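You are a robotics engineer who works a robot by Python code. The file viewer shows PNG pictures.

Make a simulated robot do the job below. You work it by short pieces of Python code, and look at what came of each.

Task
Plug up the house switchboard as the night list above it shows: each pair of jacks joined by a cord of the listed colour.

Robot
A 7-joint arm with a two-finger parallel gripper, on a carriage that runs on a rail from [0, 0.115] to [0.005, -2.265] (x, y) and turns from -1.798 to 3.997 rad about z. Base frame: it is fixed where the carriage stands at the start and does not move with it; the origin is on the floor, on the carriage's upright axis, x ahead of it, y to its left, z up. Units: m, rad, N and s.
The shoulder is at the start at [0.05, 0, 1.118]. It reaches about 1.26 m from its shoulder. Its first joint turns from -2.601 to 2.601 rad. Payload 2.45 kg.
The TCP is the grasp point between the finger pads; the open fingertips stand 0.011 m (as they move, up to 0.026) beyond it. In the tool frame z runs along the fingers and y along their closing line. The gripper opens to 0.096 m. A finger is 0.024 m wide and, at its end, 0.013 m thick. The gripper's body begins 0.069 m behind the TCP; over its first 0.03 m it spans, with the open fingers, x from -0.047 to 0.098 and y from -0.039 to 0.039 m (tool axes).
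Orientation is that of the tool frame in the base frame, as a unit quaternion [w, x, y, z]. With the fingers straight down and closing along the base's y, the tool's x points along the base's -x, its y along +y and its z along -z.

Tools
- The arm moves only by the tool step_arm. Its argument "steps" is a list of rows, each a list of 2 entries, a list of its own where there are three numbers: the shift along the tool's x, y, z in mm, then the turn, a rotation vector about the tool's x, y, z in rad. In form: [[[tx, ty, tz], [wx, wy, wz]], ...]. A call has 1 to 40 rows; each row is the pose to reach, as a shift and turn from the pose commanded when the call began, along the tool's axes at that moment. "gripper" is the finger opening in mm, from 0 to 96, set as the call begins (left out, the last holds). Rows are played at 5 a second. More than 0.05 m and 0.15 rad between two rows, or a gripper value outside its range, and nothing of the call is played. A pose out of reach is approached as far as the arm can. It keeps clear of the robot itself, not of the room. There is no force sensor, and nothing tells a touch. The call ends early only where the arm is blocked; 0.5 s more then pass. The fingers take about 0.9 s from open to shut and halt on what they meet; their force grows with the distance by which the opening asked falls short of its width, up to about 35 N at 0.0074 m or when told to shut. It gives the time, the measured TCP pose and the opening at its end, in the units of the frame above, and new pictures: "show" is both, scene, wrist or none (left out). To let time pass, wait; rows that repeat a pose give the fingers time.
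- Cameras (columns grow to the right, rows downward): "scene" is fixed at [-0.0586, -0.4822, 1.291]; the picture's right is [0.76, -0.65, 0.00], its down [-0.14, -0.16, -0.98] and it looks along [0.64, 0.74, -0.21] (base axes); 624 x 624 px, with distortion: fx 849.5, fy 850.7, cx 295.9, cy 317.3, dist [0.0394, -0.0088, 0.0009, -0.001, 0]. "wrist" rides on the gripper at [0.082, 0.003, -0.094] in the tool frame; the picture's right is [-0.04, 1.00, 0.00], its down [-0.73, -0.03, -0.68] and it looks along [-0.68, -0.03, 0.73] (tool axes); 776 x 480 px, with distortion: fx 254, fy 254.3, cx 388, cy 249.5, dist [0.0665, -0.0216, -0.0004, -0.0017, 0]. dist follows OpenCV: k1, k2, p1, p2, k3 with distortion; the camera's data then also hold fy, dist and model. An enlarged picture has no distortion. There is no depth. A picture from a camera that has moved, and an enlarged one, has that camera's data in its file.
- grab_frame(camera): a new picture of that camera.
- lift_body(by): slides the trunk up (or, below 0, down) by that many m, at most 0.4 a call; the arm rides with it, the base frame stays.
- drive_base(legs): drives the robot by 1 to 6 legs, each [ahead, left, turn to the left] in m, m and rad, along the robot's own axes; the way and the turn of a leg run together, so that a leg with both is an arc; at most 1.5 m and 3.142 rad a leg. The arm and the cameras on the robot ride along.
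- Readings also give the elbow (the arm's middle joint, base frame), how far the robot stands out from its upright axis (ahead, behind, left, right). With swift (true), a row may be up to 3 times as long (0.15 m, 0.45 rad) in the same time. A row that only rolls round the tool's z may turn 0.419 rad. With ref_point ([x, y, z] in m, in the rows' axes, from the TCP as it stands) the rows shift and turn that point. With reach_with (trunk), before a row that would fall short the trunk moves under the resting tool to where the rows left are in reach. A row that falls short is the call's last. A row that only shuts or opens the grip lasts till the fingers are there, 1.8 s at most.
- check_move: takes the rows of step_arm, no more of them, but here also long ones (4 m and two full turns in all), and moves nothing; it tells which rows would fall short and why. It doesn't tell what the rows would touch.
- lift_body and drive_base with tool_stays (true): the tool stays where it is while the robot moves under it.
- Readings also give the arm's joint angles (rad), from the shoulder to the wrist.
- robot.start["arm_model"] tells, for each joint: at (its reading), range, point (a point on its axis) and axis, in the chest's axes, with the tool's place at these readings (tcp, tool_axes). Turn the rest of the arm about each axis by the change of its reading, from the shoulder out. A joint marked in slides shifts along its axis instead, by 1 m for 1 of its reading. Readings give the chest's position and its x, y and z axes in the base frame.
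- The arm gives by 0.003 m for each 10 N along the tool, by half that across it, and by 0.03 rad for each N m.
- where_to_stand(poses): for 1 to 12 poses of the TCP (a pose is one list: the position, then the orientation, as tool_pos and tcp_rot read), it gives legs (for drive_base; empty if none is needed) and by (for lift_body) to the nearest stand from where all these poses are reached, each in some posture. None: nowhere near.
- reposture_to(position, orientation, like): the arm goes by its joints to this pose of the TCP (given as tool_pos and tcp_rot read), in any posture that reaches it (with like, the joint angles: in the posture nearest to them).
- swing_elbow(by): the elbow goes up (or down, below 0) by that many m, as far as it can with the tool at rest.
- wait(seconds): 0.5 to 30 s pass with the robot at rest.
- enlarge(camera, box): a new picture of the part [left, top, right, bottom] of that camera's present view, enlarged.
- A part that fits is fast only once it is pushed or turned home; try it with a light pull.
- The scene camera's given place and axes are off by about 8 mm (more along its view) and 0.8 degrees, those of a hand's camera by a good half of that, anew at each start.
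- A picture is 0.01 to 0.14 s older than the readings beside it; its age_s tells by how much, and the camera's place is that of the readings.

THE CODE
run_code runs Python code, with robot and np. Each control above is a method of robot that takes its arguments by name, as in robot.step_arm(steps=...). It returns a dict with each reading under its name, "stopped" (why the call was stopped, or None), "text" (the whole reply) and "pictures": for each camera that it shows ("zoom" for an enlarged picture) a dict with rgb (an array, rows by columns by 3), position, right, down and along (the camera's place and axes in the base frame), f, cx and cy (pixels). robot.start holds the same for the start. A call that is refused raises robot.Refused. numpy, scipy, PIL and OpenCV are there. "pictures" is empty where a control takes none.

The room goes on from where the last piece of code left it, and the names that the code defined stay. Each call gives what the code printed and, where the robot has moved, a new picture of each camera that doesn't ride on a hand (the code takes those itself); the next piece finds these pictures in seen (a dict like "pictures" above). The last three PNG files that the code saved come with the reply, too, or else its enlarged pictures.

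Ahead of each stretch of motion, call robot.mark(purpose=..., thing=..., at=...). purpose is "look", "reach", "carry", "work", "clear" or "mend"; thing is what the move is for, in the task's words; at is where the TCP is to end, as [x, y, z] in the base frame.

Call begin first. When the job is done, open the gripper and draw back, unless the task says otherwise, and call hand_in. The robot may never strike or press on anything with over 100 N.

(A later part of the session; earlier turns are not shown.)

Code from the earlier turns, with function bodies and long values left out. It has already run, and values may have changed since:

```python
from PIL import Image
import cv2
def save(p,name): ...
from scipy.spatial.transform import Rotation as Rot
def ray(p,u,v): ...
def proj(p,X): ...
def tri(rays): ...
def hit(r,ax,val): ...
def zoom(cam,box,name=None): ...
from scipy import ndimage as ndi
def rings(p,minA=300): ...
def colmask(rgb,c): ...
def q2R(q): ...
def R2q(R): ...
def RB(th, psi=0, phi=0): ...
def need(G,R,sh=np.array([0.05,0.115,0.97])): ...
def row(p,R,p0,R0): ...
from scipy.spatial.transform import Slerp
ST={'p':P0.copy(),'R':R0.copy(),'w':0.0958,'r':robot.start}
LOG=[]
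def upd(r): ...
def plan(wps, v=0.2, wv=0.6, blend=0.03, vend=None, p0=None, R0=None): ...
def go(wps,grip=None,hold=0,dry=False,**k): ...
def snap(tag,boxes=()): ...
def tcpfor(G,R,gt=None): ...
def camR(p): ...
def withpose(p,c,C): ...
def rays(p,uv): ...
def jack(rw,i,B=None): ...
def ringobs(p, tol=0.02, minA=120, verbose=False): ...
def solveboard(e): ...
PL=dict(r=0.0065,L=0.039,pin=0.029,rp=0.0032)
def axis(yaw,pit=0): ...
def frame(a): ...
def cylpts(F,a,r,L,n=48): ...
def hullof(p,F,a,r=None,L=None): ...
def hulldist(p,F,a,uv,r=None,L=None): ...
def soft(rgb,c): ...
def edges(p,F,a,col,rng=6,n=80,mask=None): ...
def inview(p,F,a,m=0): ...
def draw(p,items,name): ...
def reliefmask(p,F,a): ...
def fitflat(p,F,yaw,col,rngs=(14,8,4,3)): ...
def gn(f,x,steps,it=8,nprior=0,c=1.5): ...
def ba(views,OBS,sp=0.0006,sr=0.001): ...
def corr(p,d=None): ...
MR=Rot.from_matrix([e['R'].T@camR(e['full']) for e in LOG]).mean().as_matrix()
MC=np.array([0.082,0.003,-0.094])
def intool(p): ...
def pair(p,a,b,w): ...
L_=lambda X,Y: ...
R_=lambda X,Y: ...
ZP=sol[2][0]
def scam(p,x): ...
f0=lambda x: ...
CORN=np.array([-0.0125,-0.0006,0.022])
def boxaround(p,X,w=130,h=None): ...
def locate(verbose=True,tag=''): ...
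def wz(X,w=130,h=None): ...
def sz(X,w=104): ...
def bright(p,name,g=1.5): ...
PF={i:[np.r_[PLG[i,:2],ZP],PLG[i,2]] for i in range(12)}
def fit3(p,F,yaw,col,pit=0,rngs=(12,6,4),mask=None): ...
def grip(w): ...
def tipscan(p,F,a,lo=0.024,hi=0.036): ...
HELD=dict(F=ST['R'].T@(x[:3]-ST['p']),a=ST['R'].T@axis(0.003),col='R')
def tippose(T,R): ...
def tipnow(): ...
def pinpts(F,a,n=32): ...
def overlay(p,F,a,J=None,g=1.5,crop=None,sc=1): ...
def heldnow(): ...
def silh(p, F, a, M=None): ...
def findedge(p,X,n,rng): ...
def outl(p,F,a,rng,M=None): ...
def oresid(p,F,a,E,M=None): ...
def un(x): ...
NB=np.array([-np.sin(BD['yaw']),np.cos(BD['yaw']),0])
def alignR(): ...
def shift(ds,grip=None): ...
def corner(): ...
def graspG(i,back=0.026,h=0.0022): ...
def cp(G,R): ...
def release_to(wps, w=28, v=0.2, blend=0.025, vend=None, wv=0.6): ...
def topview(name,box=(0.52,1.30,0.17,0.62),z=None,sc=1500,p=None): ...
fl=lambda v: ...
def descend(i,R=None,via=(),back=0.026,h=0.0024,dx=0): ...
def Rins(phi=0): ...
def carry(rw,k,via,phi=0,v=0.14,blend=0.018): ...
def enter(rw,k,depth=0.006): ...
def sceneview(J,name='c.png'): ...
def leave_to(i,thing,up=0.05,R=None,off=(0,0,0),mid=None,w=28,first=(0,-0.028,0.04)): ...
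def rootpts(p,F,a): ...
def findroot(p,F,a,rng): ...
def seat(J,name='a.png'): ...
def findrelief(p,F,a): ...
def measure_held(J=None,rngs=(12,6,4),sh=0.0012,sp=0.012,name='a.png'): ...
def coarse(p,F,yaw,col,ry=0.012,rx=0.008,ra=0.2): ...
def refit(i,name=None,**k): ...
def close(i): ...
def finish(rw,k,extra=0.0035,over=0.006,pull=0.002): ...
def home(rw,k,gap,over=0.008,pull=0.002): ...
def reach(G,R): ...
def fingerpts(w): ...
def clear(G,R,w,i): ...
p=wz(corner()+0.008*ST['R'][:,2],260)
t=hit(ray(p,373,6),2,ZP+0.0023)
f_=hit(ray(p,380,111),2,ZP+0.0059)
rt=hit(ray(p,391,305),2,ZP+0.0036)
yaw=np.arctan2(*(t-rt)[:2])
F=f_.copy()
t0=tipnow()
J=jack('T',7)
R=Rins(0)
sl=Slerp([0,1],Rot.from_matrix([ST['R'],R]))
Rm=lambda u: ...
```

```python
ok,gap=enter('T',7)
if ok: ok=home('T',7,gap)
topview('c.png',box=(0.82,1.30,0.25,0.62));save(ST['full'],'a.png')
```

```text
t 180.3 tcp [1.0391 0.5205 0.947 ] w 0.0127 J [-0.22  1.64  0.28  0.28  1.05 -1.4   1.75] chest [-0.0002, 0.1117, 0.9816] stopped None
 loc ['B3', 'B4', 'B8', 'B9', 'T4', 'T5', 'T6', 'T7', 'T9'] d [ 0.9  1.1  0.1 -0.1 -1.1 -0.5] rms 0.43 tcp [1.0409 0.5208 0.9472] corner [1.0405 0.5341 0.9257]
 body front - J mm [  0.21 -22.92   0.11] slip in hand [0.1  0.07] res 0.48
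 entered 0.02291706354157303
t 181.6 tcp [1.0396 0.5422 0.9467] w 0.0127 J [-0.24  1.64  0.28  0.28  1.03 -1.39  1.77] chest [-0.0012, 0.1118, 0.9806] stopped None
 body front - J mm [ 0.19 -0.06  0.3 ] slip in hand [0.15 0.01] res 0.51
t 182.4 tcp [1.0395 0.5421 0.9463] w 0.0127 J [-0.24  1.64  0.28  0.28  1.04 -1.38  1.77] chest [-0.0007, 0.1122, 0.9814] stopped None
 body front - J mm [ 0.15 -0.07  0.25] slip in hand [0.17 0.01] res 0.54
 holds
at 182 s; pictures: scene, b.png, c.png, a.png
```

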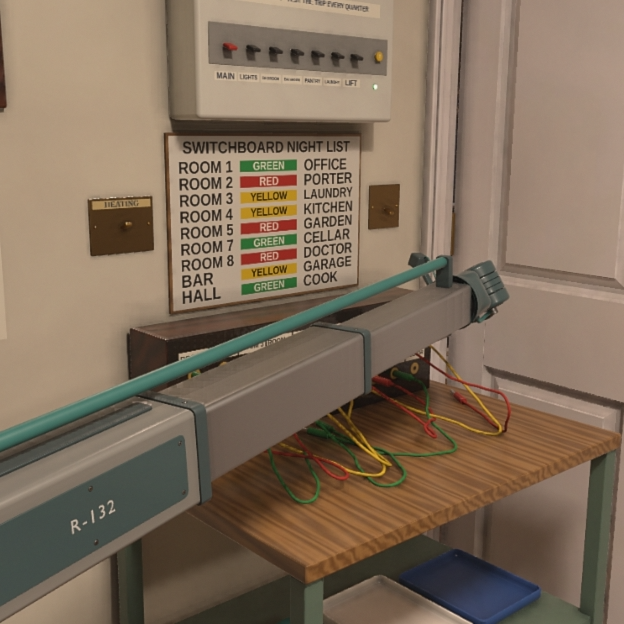

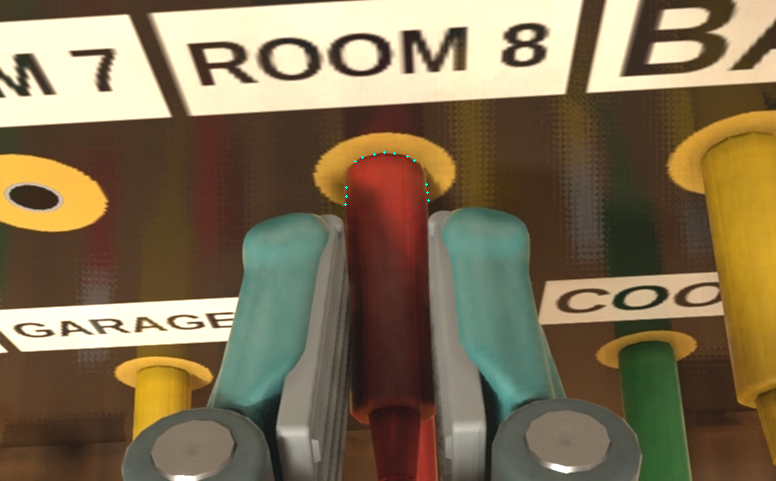

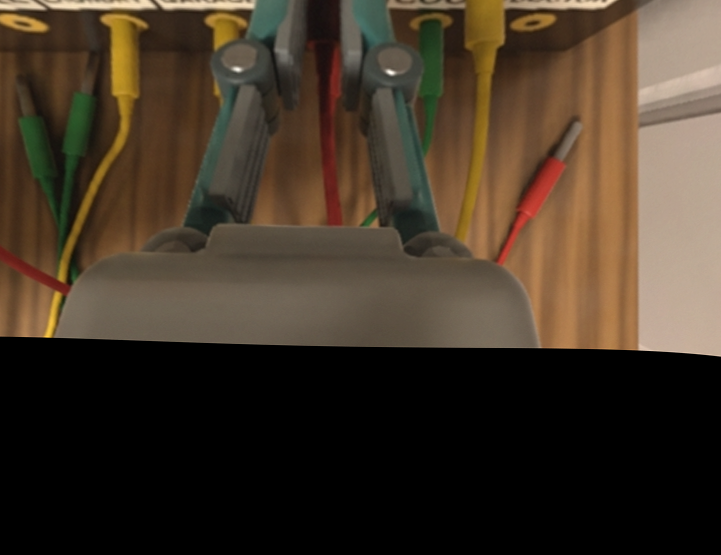

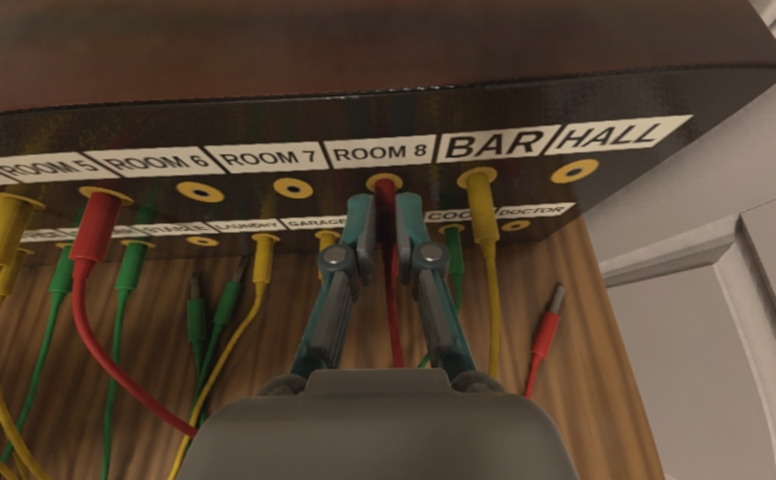

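```python
for rw in 'BT':
    for th in(48,50,55):
        lo,hi=0,80
        for _ in range(7):
            m=(lo+hi)/2;R=RB(th,0,m);G=jack(rw,9)+NB*(0.010-0.029)-Rot.from_euler('y',-m,degrees=True).apply([0,0,0.0045])
            if reach(G,R): hi=m
            else: lo=m
        print(rw,th,round(hi,1))
PF[16]=[np.array([1.191,0.513,ZP]),np.radians(31)];o=refit(16)
R=RB(50,38);G=graspG(16,0.029);print(reach(G+[0.002,0,0],R))
leave_to(16,'red cord plug in ROOM 8',up=0.05,R=R,first=(0,-0.03,0.04),mid=[cp([1.14,0.505,0.965],RB(53,30,4)),cp([G[0]-0.004,G[1]+0.003,0.90],R)],off=(-0.003,0,0),w=28)
topview('b.png',box=(0.92,1.30,0.25,0.62));o=refit(16,'c.png')
```

```text
B 48 31.2
B 50 31.9
B 55 33.8
T 48 32.5
T 50 33.1
T 55 34.4
 plug 16 [1.1891 0.512  0.8077] yaw 30.9 score 27.0 n 71 res 0.73 moved [-1.9 -1.   0. ]
True
t 186.0 tcp [1.1673 0.4798 0.8759] w 0.0276 J [-0.23  1.6   0.29  0.29  0.63 -0.95  2.27] chest [-0.0005, 0.1122, 0.9814] stopped None
 loc ['B8', 'B9'] d [ 1.3 -0.1 -0.4 -0.1 -0.7 -0.2] rms 0.29 tcp [1.17   0.4801 0.8769] corner [1.1751 0.4875 0.8533]
 plug 16 [1.1892 0.5116 0.8077] yaw 31.1 score 27.0 n 73 res 0.6 moved [ 0.1 -0.3  0. ]
at 186 s; pictures: scene, a.png, b.png, c.png
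```

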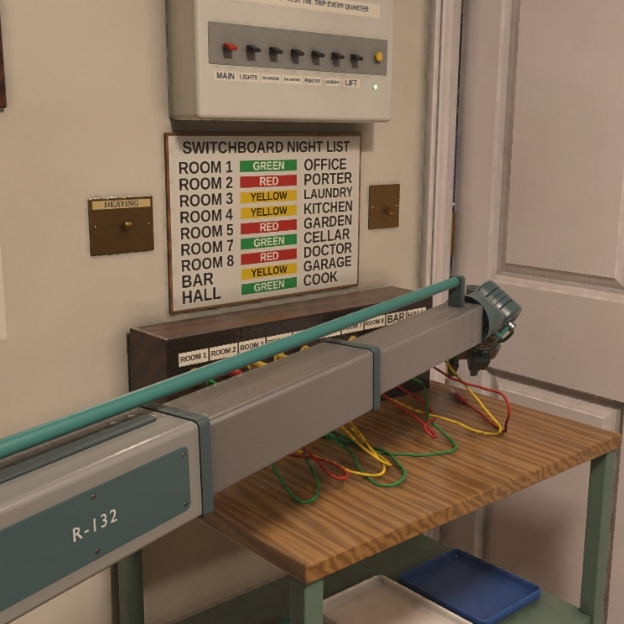

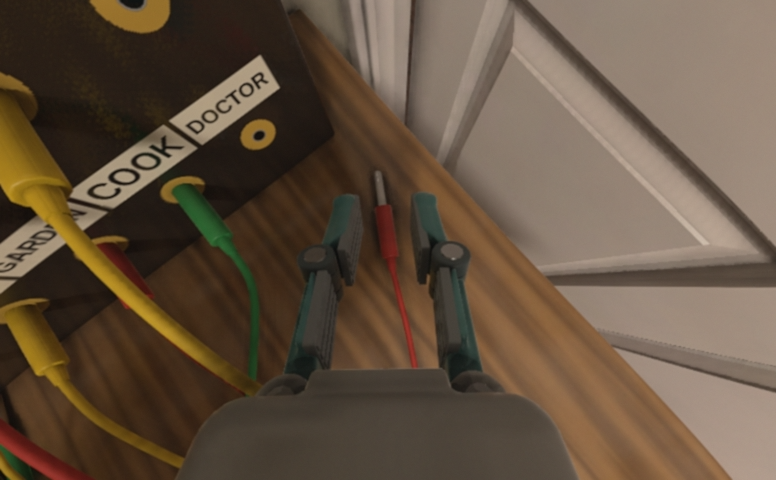

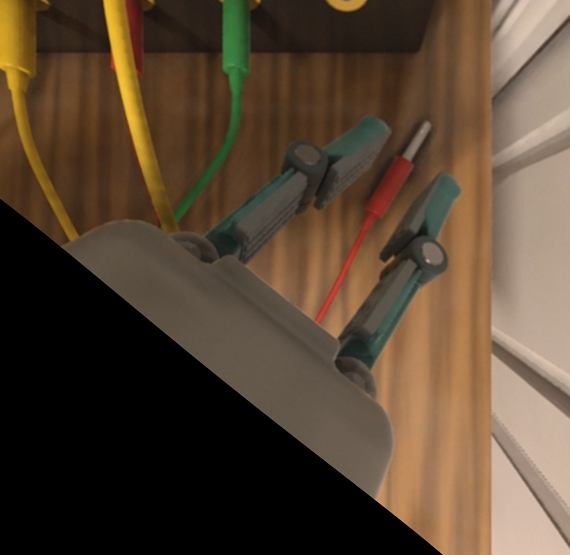

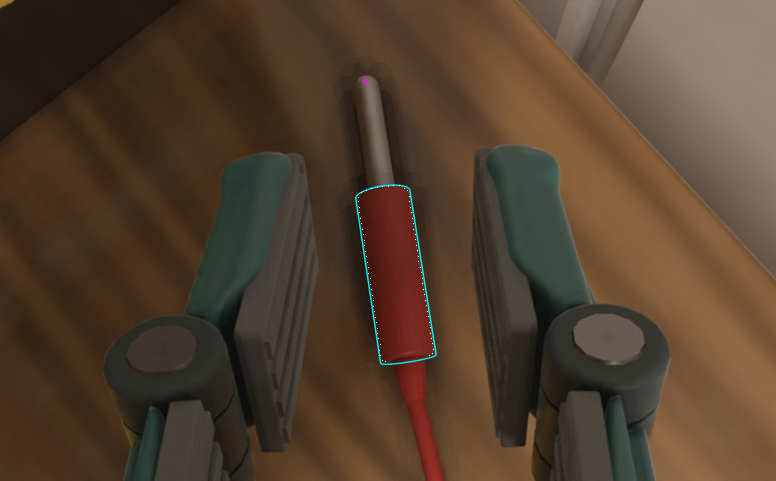

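```python
descend(16,R=RB(50,36),back=0.028,h=0.0012,via=[(0,0,0.016)]);close(16)
assert 0.012<ST['w']<0.0135
measure_held(None,name='c.png');H0=dict(HELD)
t0=tipnow();J=jack('B',9);R=Rins(35);sl=Slerp([0,1],Rot.from_matrix([ST['R'],R]));Rm=lambda u:sl(u).as_matrix()
print(robot.check_move(steps=[row(*tippose(J+NB*(PL['pin']+0.011),R),ST['p'],ST['R'])])['text'])
carry('B',9,[tippose(t0+[-0.012,0.002,0.034],Rm(0.15)),tippose(J-NB*0.032+[0.003,0,0],R)],phi=35,blend=0.014,v=0.12)
save(ST['full'],'b.png')
```

```text
t 187.3 tcp [1.1663 0.4789 0.8256] w 0.0276 J [-0.22  1.56  0.29  0.29  0.67 -0.95  2.19] chest [-0.0005, 0.1122, 0.9814] stopped None
  err mm [-3.7566 -1.2756 -0.5388] rot [-0.0004  0.0004  0.0016] rows 5
 loc ['B8', 'B9'] d [ 2.7  0.3  0.5  0.2 -0.9 -0.5] rms 0.4 tcp [1.1696 0.4796 0.8272] corner [1.1743 0.4871 0.8035]
 corner-want [-0.5 -0.6  1.1]
t 188.4 tcp [1.1662 0.4788 0.8257] w 0.0128 J [-0.22  1.56  0.29  0.29  0.67 -0.95  2.19] chest [-0.0005, 0.1122, 0.9814] stopped None
 F in hand [10.2 -0.6 40.8] [0.6434 0.     0.7655]
 held d [ -0.1   0.5  -0.4 -25.1  -0.8] {'tip': (5, 0.2), 'pin': (15, 0.2), 'front': (7, 0.4), 'side': (6, 0.7)} relief 3 root 0.29 0.1 F [10.2 -1.4 41.5] a [ 0.6426 -0.0251  0.7658]
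every row is in reach
t 191.3 tcp [1.1394 0.5075 0.8638] w 0.0128 J [-0.22  1.57  0.29  0.29  0.91 -1.    1.24] chest [-0.0005, 0.1122, 0.9814] stopped None
  err mm [-2.649  -1.1291 -2.2856] rot [0.0012 0.0117 0.0008] rows 11
 loc ['B7', 'B8'] d [ 2.   1.2  0.3  0.4 -0.8 -0.3] rms 0.49 tcp [1.1409 0.5079 0.8653] corner [1.1541 0.5168 0.8455]
 held d [ 0.   0.  -0.1  3.9  0.2] {'tip': (5, 0.3), 'pin': (16, 0.1), 'front': (7, 0.0), 'side': (6, 1.0)} relief 3 root 0.34 0.2 F [10.2 -1.2 41.6] a [ 0.6428 -0.0212  0.7657]
 tip-J mm [ -0.93 -10.65  -0.78] axis [0.0028 1.     0.0035]
at 191 s; pictures: scene, c.png, a.png, b.png
```

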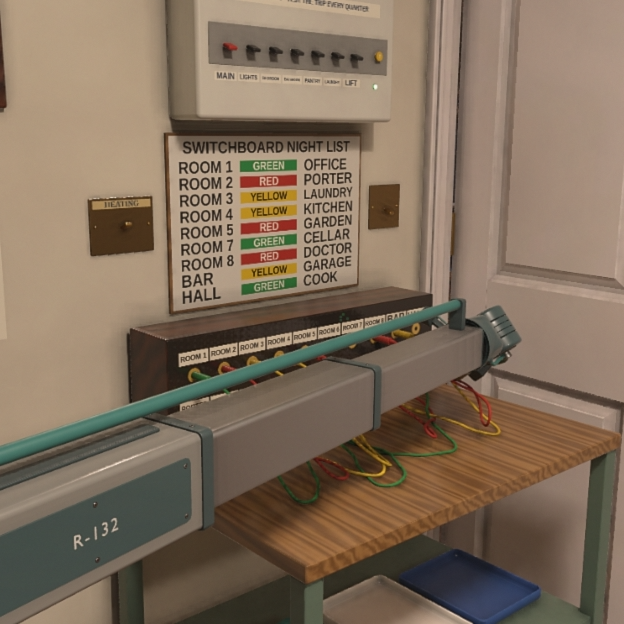

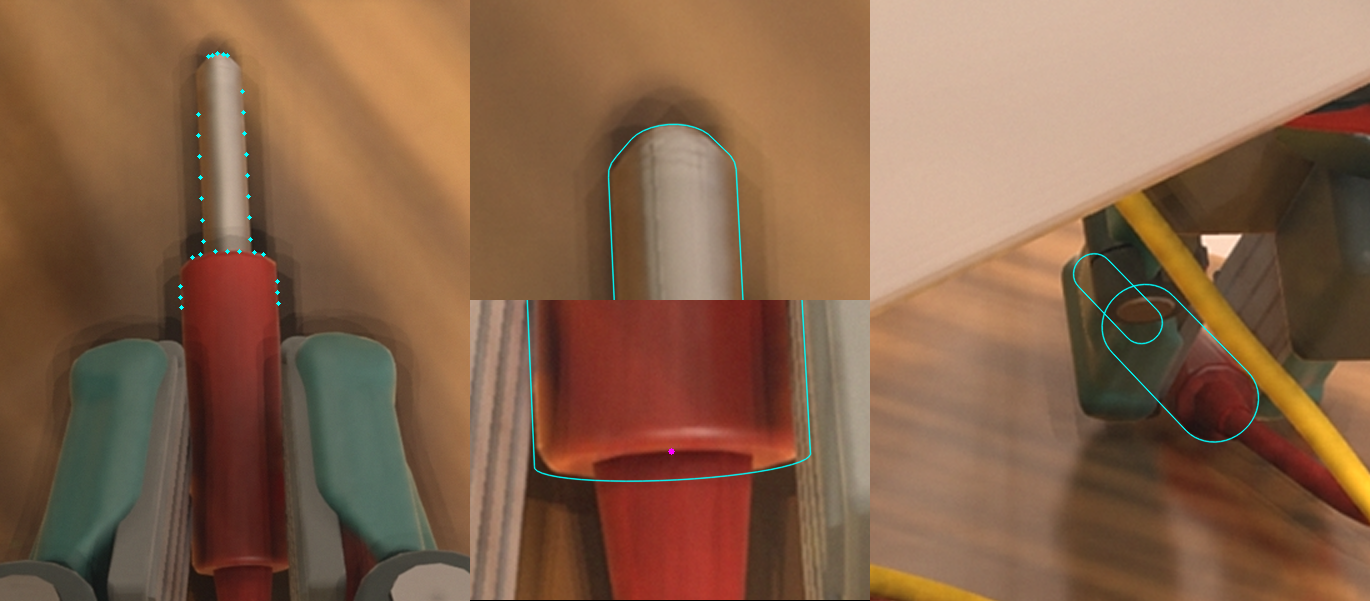

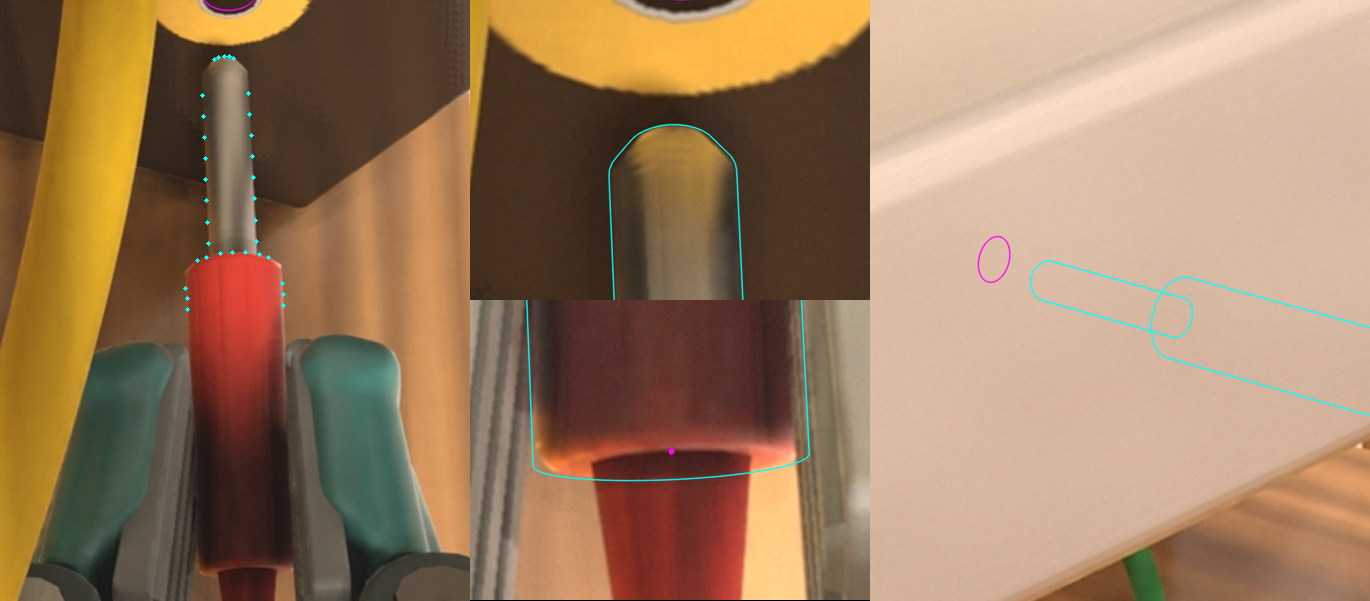

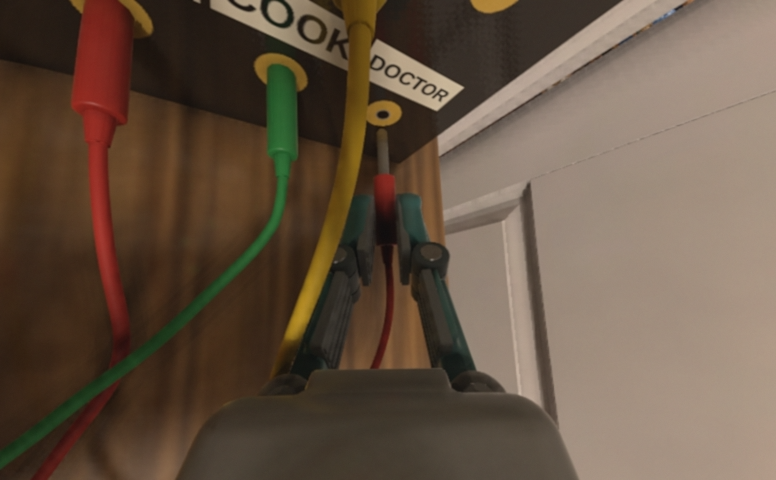

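```python
def ringedges(p,J,rng=6,n=48):
    out=[];hsv=p.setdefault('hsv',cv2.cvtColor(p['rgb'],cv2.COLOR_RGB2HSV).astype(int));H,W=hsv.shape[:2]
    for t in np.arange(n)*2*np.pi/n:
        u=np.array([np.cos(t),0,np.sin(t)]);X=J+0.0112*u
        if (X-p['position'])@p['along']<0.02: continue
        c,c1,c2=proj(p,np.array([X,J+0.0112*np.array([np.cos(t+.02),0,np.sin(t+.02)]),J]));tt=(c1-c)/np.linalg.norm(c1-c);nn=np.array([tt[1],-tt[0]]);nn*=np.sign(nn@(c-c2))
        if not(rng+6<c[0]<W-rng-7 and rng+6<c[1]<H-rng-7): continue
        ts=np.arange(-rng-3,rng+3.01,0.25);L=c+ts[:,None]*nn;v=ndi.map_coordinates(p.setdefault('lum',cv2.GaussianBlur(p['rgb'][...,0].astype(np.float32),(0,0),0.9)),[L[:,1],L[:,0]],order=1)
        g=v[:-24]-v[24:];j=np.argmax(g);a,b=np.round(L[j]).astype(int),np.round(L[j+24]).astype(int);hi,ho=hsv[a[1],a[0]],hsv[b[1],b[0]]
        if not(13<=hi[0]<=24 and 120<hi[1]<215 and hi[2]>75 and ho[2]<0.68*hi[2]): continue
        mid=(v[j]+v[j+24])/2;k=np.where((v[j:j+24]>mid)&(v[j+1:j+25]<=mid))[0]
        if len(k)==0: continue
        k=j+k[0];out.append((u,c+nn*(ts[k]+0.25*(v[k]-mid)/(v[k]-v[k+1])),nn))
    return out
def refine(verbose=True,maxn=7):
    w=ST['full'];q=ST['cam'];js=[]
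    for rw in 'TB':
        for i in range(10):
            X=jack(rw,i);u=proj(q,X)[0];dd=X-q['position']
            if dd@q['along']>0.5*np.linalg.norm(dd) and 0<u[0]<776 and 0<u[1]<480: js.append((np.linalg.norm(X-tipnow()),rw,i))
    js=sorted(js)[:maxn];Z=[(rw,i,zoom('wrist',boxaround(q,jack(rw,i),200))) for _,rw,i in js];d=ST['d'].copy()
    for rng in(8,4):
        E=[(rw,i,p,ringedges(corr(p,d),jack(rw,i),rng)) for rw,i,p in Z];E=[e for e in E if len(e[3])>=8]
        def f(x):
            r=[x[:3]/0.0012,x[3:6]/0.0012,[(x[6]-0.0112)/0.0001]]
            for rw,i,p,e in E:
                U=np.array([k[0] for k in e]);r.append(((proj(corr(p,x[:6]),jack(rw,i)+x[6]*U)-np.array([k[1] for k in e]))*np.array([k[2] for k in e])).sum(1)/1.5)
            return np.concatenate(r)
        x,sd,r=gn(f,np.r_[d,0.0112],np.full(7,1e-4),6,7,0.7);d=x[:6]
    Rt=Rot.from_rotvec(d[3:]).as_matrix()@camR(w)@MR.T;pt=w['position']+d[:3]-Rt@MC;old=tipnow()
    ST.update(p=pt,R=Rt,d=d,cam=corr(w,d))
    if verbose: print(' refine',[(e[0]+str(e[1]),len(e[3])) for e in E],'r',round(x[6]*1000,2),'res',round(float(np.median(np.abs(r[7:]))),2),'tip moved',np.round((tipnow()-old)*1000,2))
refine();print((tipnow()-J)*1000)
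F,a=heldnow();Image.fromarray(overlay(wz(J-NB*0.006,130),F,a,J,g=1.4)).save('a.png')
```

```text
refine [('B9', 39), ('B8', 38), ('B7', 23)] r 11.23 res 0.23 tip moved [-0.01  0.26  0.08]
[ -0.9413 -10.3861  -0.6987]
at 191 s; pictures: a.png
```

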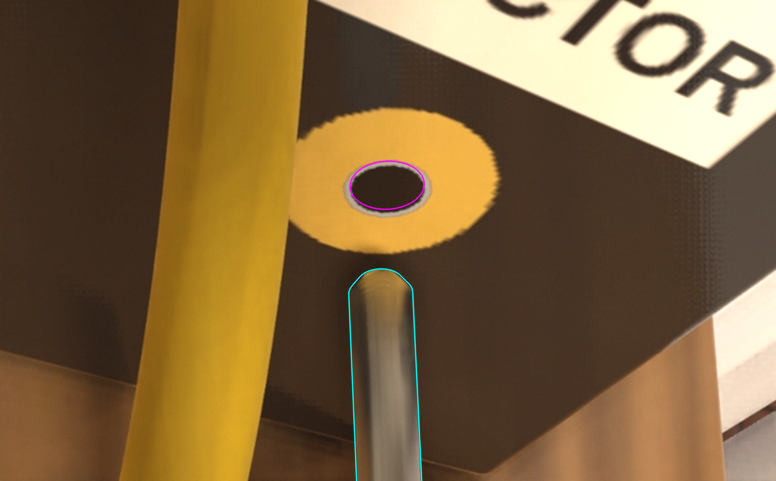

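```python
_locate=locate
def locate(verbose=True,tag=''):
    _locate(verbose,tag)
    try: refine(verbose)
    except Exception as ex: print(' refine failed',ex)
ok,gap=enter('B',9);save(ST['full'],'c.png')
```

```text
t 192.5 tcp [1.1405 0.5249 0.8662] w 0.0128 J [-0.24  1.57  0.29  0.29  0.9  -0.98  1.25] chest [-0.0006, 0.1123, 0.9814] stopped None
 loc ['B7', 'B8', 'T9'] d [ 1.8 -0.2 -0.1 -0.3 -1.1  0.1] rms 0.33 tcp [1.1418 0.5248 0.8665] corner [1.155  0.5336 0.8468]
 refine [('B9', 30), ('B8', 38), ('T9', 35), ('B7', 38)] r 11.21 res 0.33 tip moved [-0.03  0.05  0.04]
 body front - J mm [ -0.16 -22.79   0.16] slip in hand [-0.04  0.08] res 0.6
 entered 0.02278733380925068
at 193 s; pictures: scene, b.png, c.png
```

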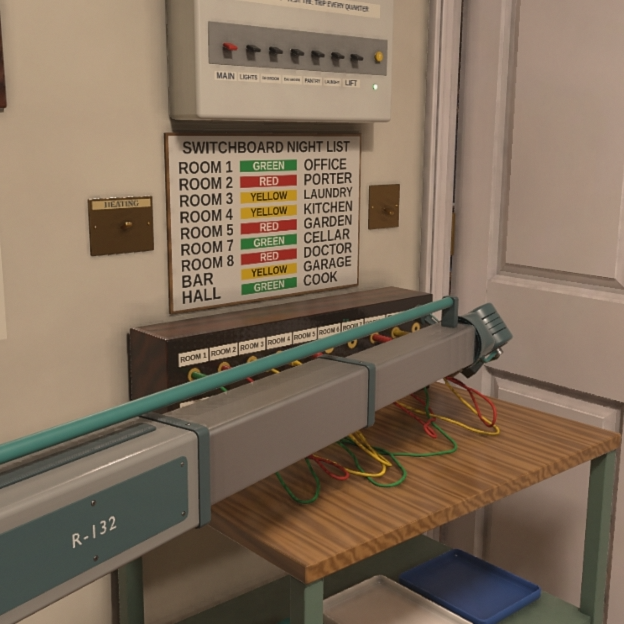

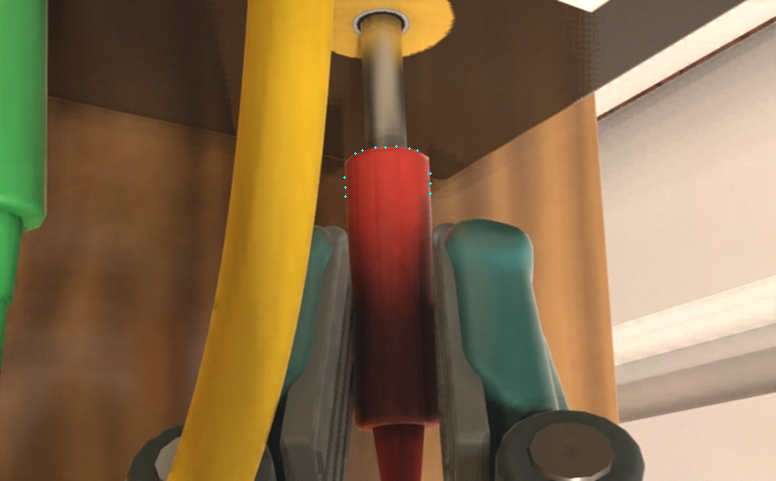

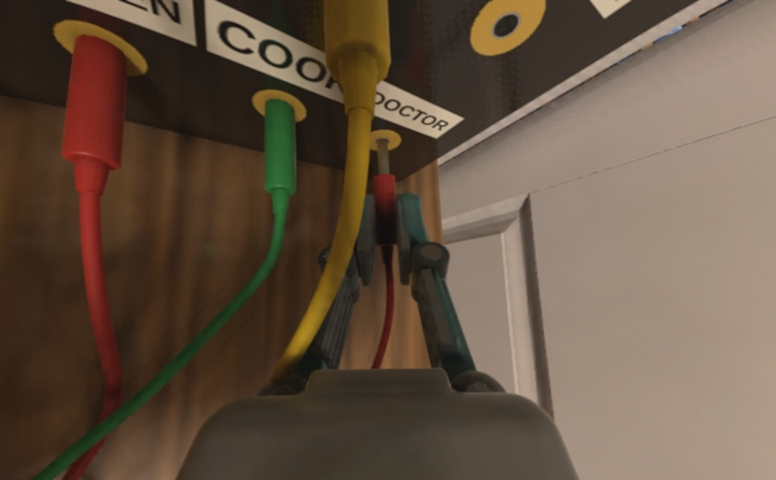

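```python
e=gap+0.008;n=4
shift([NB*e*(j+1)/n for j in range(n)]+[NB*e]*2);locate();F,x,_=seat(J,'b.png');save(ST['full'],'c.png')
F,a=heldnow();print('by hand pose',(F-J)*1000)
```

```text
t 193.8 tcp [1.14   0.5476 0.8658] w 0.0128 J [-0.26  1.57  0.29  0.29  0.88 -0.96  1.27] chest [0.0001, 0.1109, 0.9805] stopped None
 loc ['B7', 'B8', 'T9'] d [ 1.1  0.4 -0.6 -0.3 -0.7  0.3] rms 0.24 tcp [1.1421 0.5479 0.8664] corner [1.1553 0.5565 0.8466]
 refine [('B9', 17), ('B8', 38), ('T9', 48), ('B7', 37)] r 11.2 res 0.41 tip moved [-0.05 -0.02  0.02]
 body front - J mm [ 0.03 -0.12 -0.3 ] slip in hand [-0.23 -0.14] res 0.06
by hand pose [ 0.2165  0.0142 -0.1719]
at 194 s; pictures: scene, b.png, c.png
```

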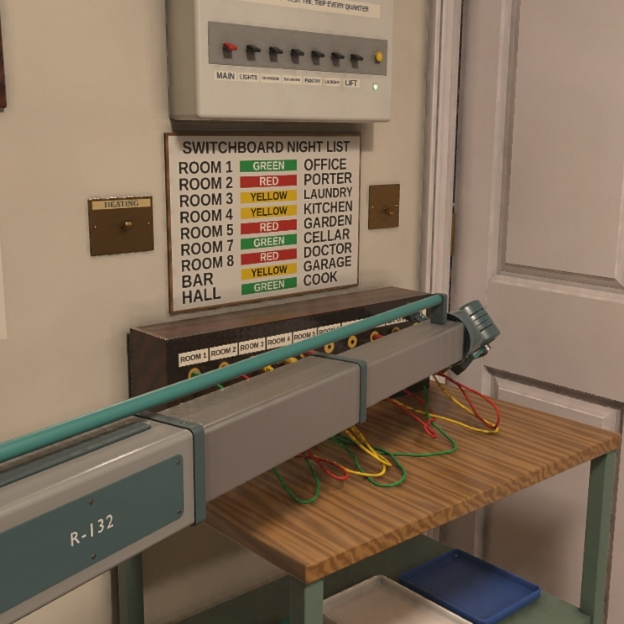

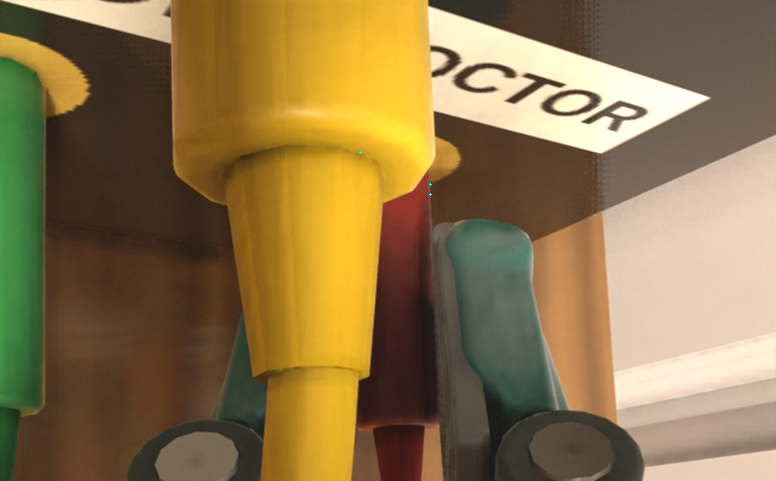

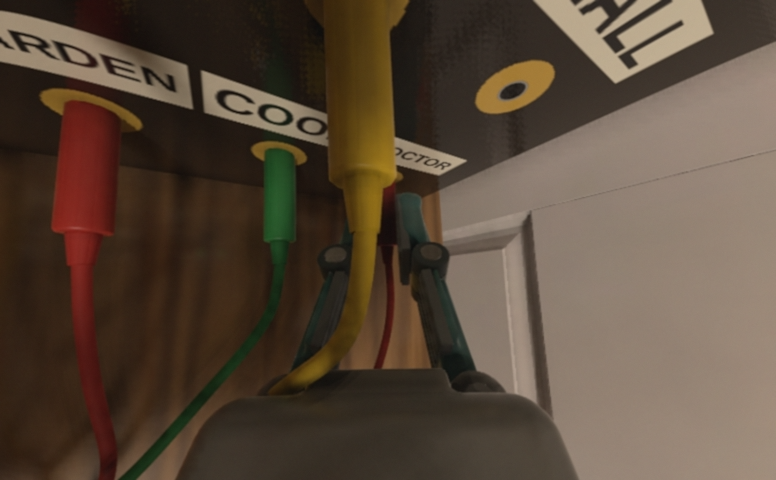

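```python
shift([-NB*0.007,-NB*0.010,-NB*0.010]);locate();F,a=heldnow();print('after pull',(F-J)*1000)
assert (J-F)@NB<0.0006
c=corner();Rr=ST['R'].copy()
robot.mark(purpose='clear',thing='red cord plug in DOCTOR',at=fl(cp([0.915,0.50,0.955],RB(50))[0]))
release_to([cp(c+[-0.008,-0.04,0.012],Rr),cp([1.158,0.495,0.885],RB(50,22,12)),cp([1.14,0.495,0.968],RB(50,22,10)),cp([1.0,0.50,0.968],RB(50,5)),cp([0.915,0.50,0.958],RB(50))],w=24,blend=0.02,v=0.18)
locate();save(ST['full'],'a.png');topview('b.png',box=(0.72,1.20,0.30,0.62),sc=2000);p=wz([0.86,0.53,ZP],170);bright(p,'c.png',1.4)
```

```text
t 194.5 tcp [1.14   0.5475 0.8657] w 0.0128 J [-0.26  1.57  0.29  0.29  0.88 -0.96  1.27] chest [-0.0, 0.1113, 0.9803] stopped None
 loc ['B7', 'B8', 'T9'] d [ 0.8  1.4 -0.1 -0.2 -0.8  0.5] rms 0.22 tcp [1.142  0.5479 0.8662] corner [1.1553 0.5566 0.8465]
 refine [('B9', 17), ('B8', 38), ('T9', 48), ('B7', 37)] r 11.2 res 0.43 tip moved [-0.01 -0.07 -0.03]
after pull [ 0.1981  0.0244 -0.1847]
t 199.2 tcp [0.9144 0.4874 0.9833] w 0.0237 J [-0.24  1.73  0.22  0.22  0.85 -1.5   1.84] chest [-0.0, 0.1112, 0.9803] stopped None
 loc ['B3', 'B4', 'B6', 'B7', 'T4', 'T5', 'T6', 'T7', 'T9'] d [ 1.3 -0.2 -1.1 -0.3 -1.8  0.4] rms 0.41 tcp [0.9167 0.4891 0.983 ] corner [0.9161 0.498  0.9593]
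 refine [('T5', 48), ('T4', 36), ('T6', 48), ('T3', 39), ('B5', 39), ('B4', 48), ('T7', 38)] r 11.22 res 0.18 tip moved [ 0.02  0.01 -0.08]
at 199 s; pictures: scene, a.png, b.png, c.png
```

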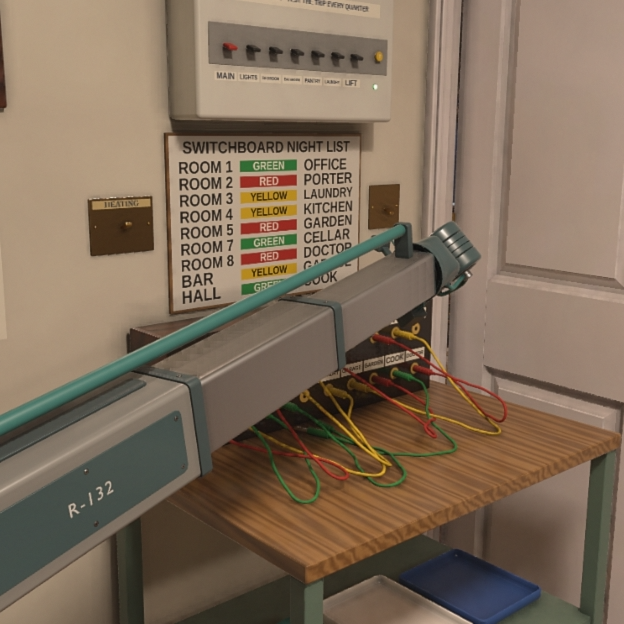

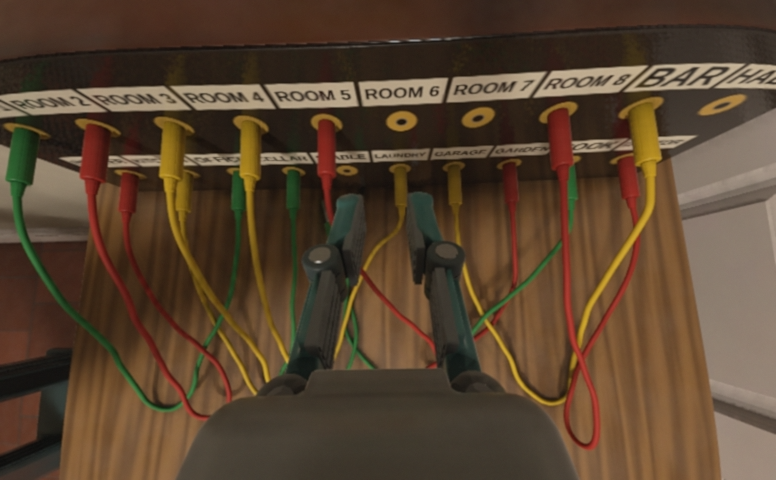

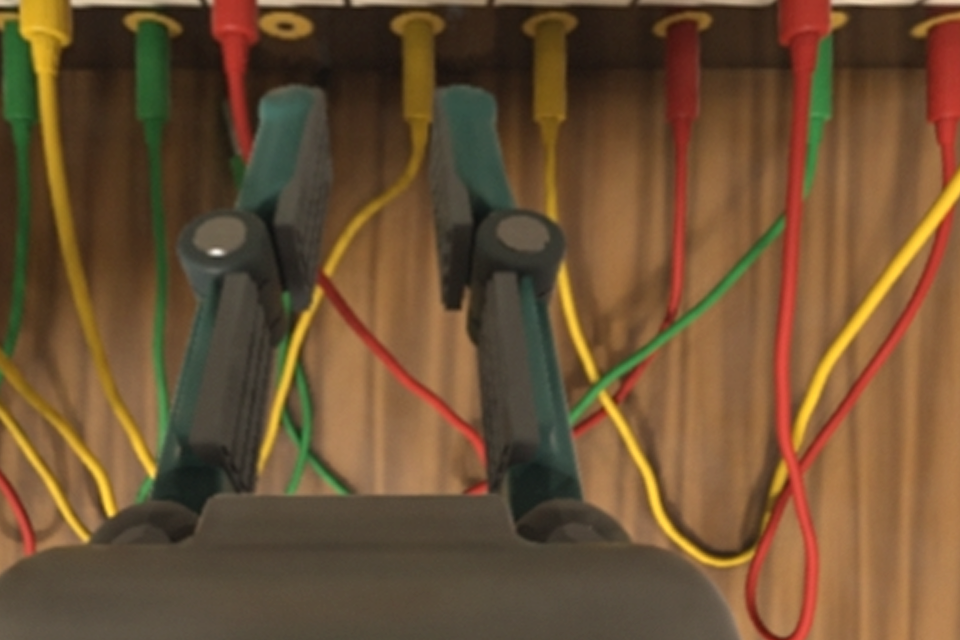

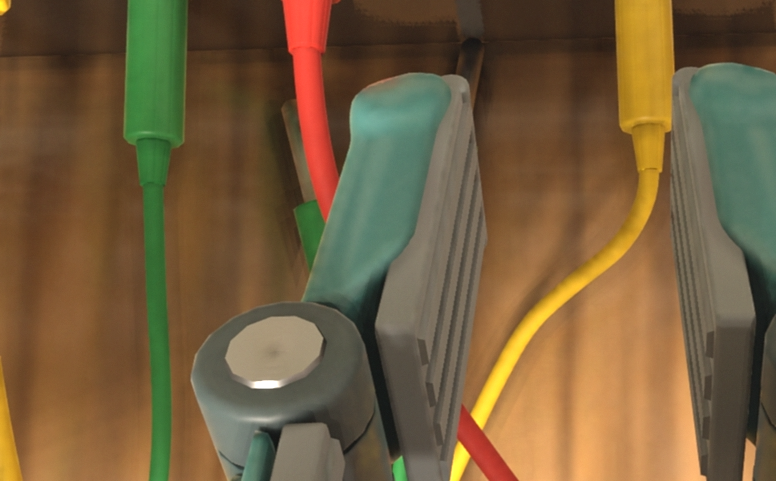

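```python
cands=[(k,e) for k,e in enumerate(LOG) if 'd' in e and abs(e['p'][0]-1.04)<0.006 and e['p'][2]>0.94]
print([(k,len(e['z'])) for k,e in cands])
k,e=cands[0];best=None
for z in e['z']:
    q=corr(z,e['d'])
    if inview(q,np.array([0.842,0.541,ZP]),axis(-0.24),5) and inview(q,np.array([0.877,0.556,ZP]),axis(0.22),5): best=q
print(best is not None)
q=best or corr(e['full'],e['d'])
topview('a.png',box=(0.78,0.98,0.40,0.60),z=ZP,sc=4000,p=q)
old=dict(PL);PL.update(r=0.00625,L=0.040)
for i,F,y in((7,[0.842,0.541,ZP],-0.24),(8,[0.877,0.556,ZP],0.22)):
    sc,F1,y1=coarse(q,np.array(F),y,'G',0.006,0.006,0.12);o=fitflat(q,F1,y1,'G',(5,3));PF[i]=[o[0],o[1]];print(i,o[0],np.degrees(o[1]),sc,'tip',o[0]+axis(o[1])*0.029,'rear',o[0]-axis(o[1])*0.04)
PL.update(old)
draw(q,[(PF[i][0],axis(PF[i][1]),None) for i in(7,8)],'b.png')
p=wz([0.86,0.53,ZP],170);draw(p,[(PF[i][0],axis(PF[i][1]),None) for i in(7,8)],'c.png')
```

```text
[(116, 4), (117, 4), (118, 4), (119, 4)]
False
7 [0.8418 0.5406 0.8077] -14.192674002961217 23.780971968699305 tip [0.8347 0.5688 0.8077] rear [0.8516 0.5019 0.8077]
8 [0.8785 0.5566 0.8077] 12.513410385839293 22.65294990624534 tip [0.8848 0.5849 0.8077] rear [0.8699 0.5175 0.8077]
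at 199 s; pictures: a.png, b.png, c.png
```

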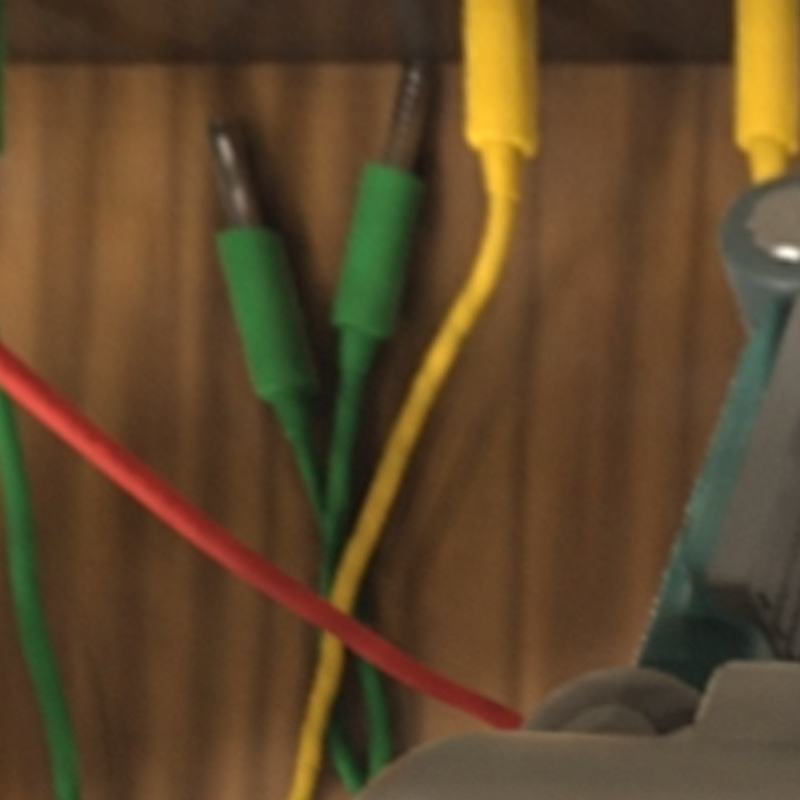

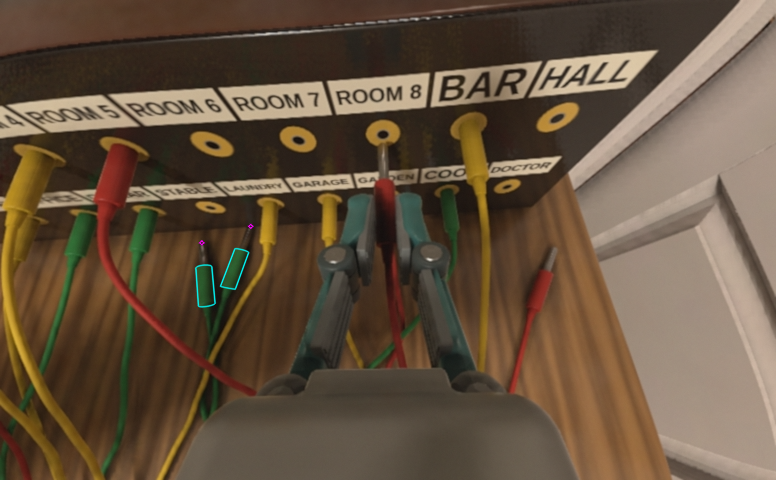

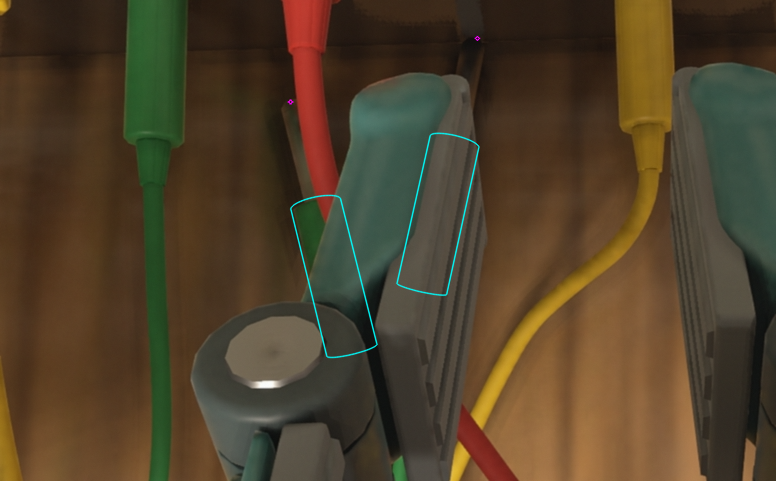

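```python
import inspect
print(ST['p'],ST['w'])
r=robot.grab_frame(camera='wrist')
from PIL import Image
Image.fromarray(r['pictures']['wrist']['rgb']).save('a.png')
```

```text
[0.9168 0.4891 0.9828] 0.0237
at 199 s; pictures: a.png
```

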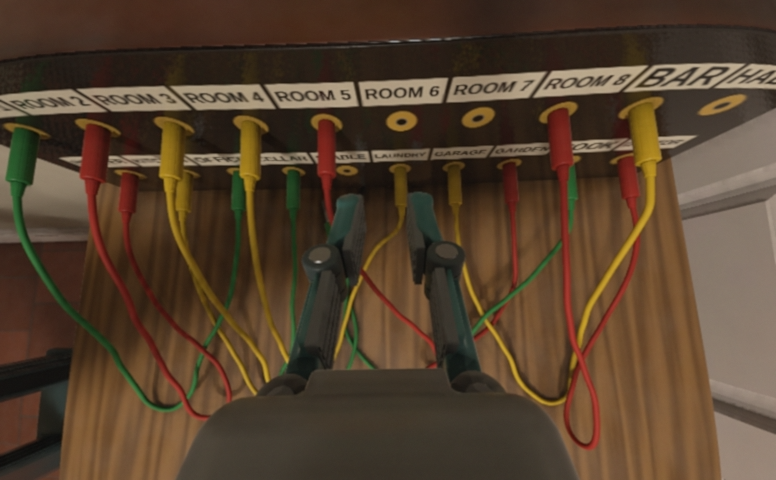

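```python
R=RB(50,-8);G=np.array([0.846,0.505,0.925])
robot.mark(purpose='reach',thing='green cord plug',at=fl(cp(G,R)[0]))
go([cp([0.865,0.500,0.955],R),cp(G,R)],v=0.12,vend=0.12,blend=0.015)
locate();save(ST['full'],'a.png')
p=wz(np.array([0.858,0.51,ZP]),260);bright(p,'b.png',1.5)
```

```text
t 200.7 tcp [0.8444 0.4956 0.9482] w 0.0237 J [-0.26  1.7   0.2   0.2   0.87 -1.56  1.75] chest [-0.0, 0.1112, 0.9803] stopped None
  err mm [-3.4214 -0.7512 -0.5169] rot [0.001  0.0052 0.0002] rows 6
 loc ['B2', 'B7', 'B8', 'T1', 'T4', 'T5', 'T6'] d [ 1.5  0.8  0.1  0.3 -0.7  0.1] rms 0.46 tcp [0.8462 0.4968 0.9497] corner [0.8443 0.5055 0.926 ]
 refine [('T3', 39), ('T4', 37), ('T2', 37), ('B3', 30), ('B4', 25), ('T5', 48), ('B2', 36)] r 11.2 res 0.23 tip moved [-0.02  0.08 -0.07]
at 201 s; pictures: scene, a.png, b.png
```

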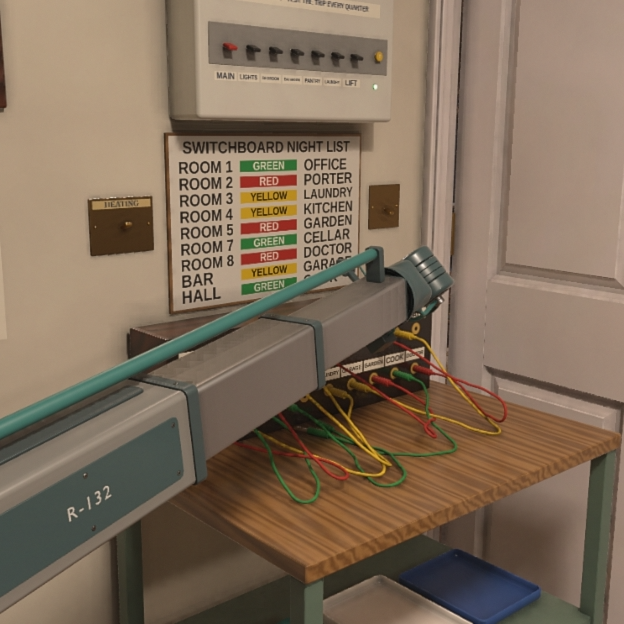

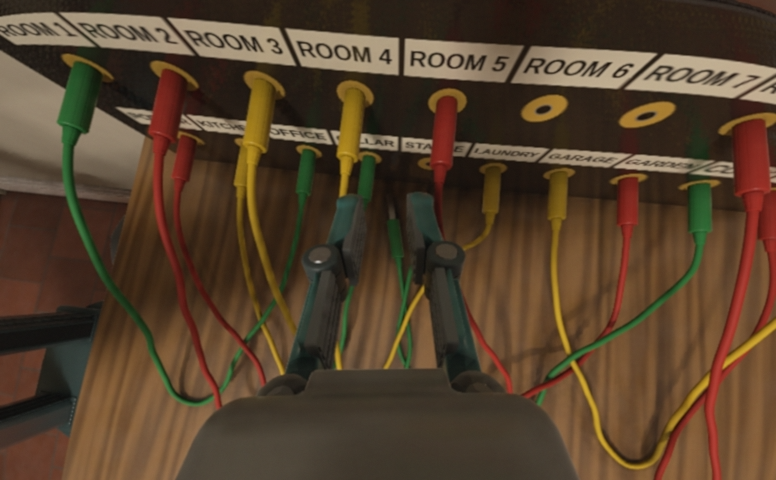

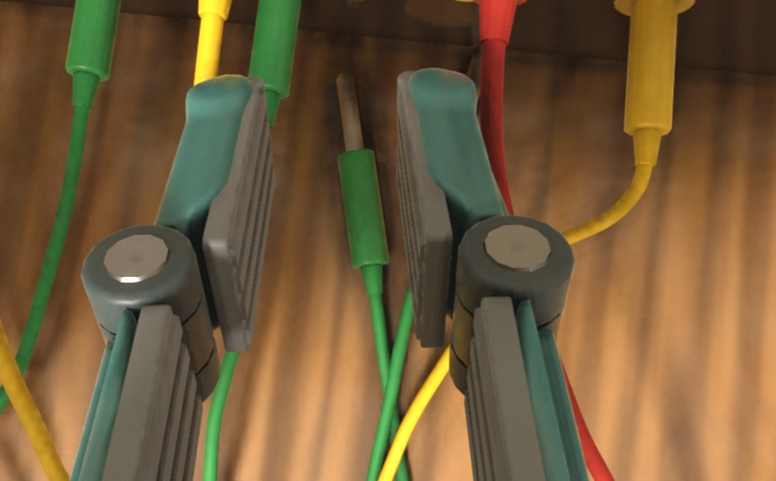

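```python
p=zoom('scene',[280,370,470,520],'a.png')
bright(p,'a.png',1.3)
refit(7,'b.png')
print(PF[7],PF[8],CORN)
```

```text
plug 7 [0.8421 0.5402 0.8077] yaw -14.2 score 27.0 n 73 res 0.55 moved [ 0.3 -0.4  0. ]
[array([0.8421, 0.5402, 0.8077]), np.float64(-0.24728212624452148)] [array([0.8785, 0.5566, 0.8077]), np.float64(0.2184002118861497)] [-0.0125 -0.0006  0.022 ]
at 201 s; pictures: a.png, b.png
```

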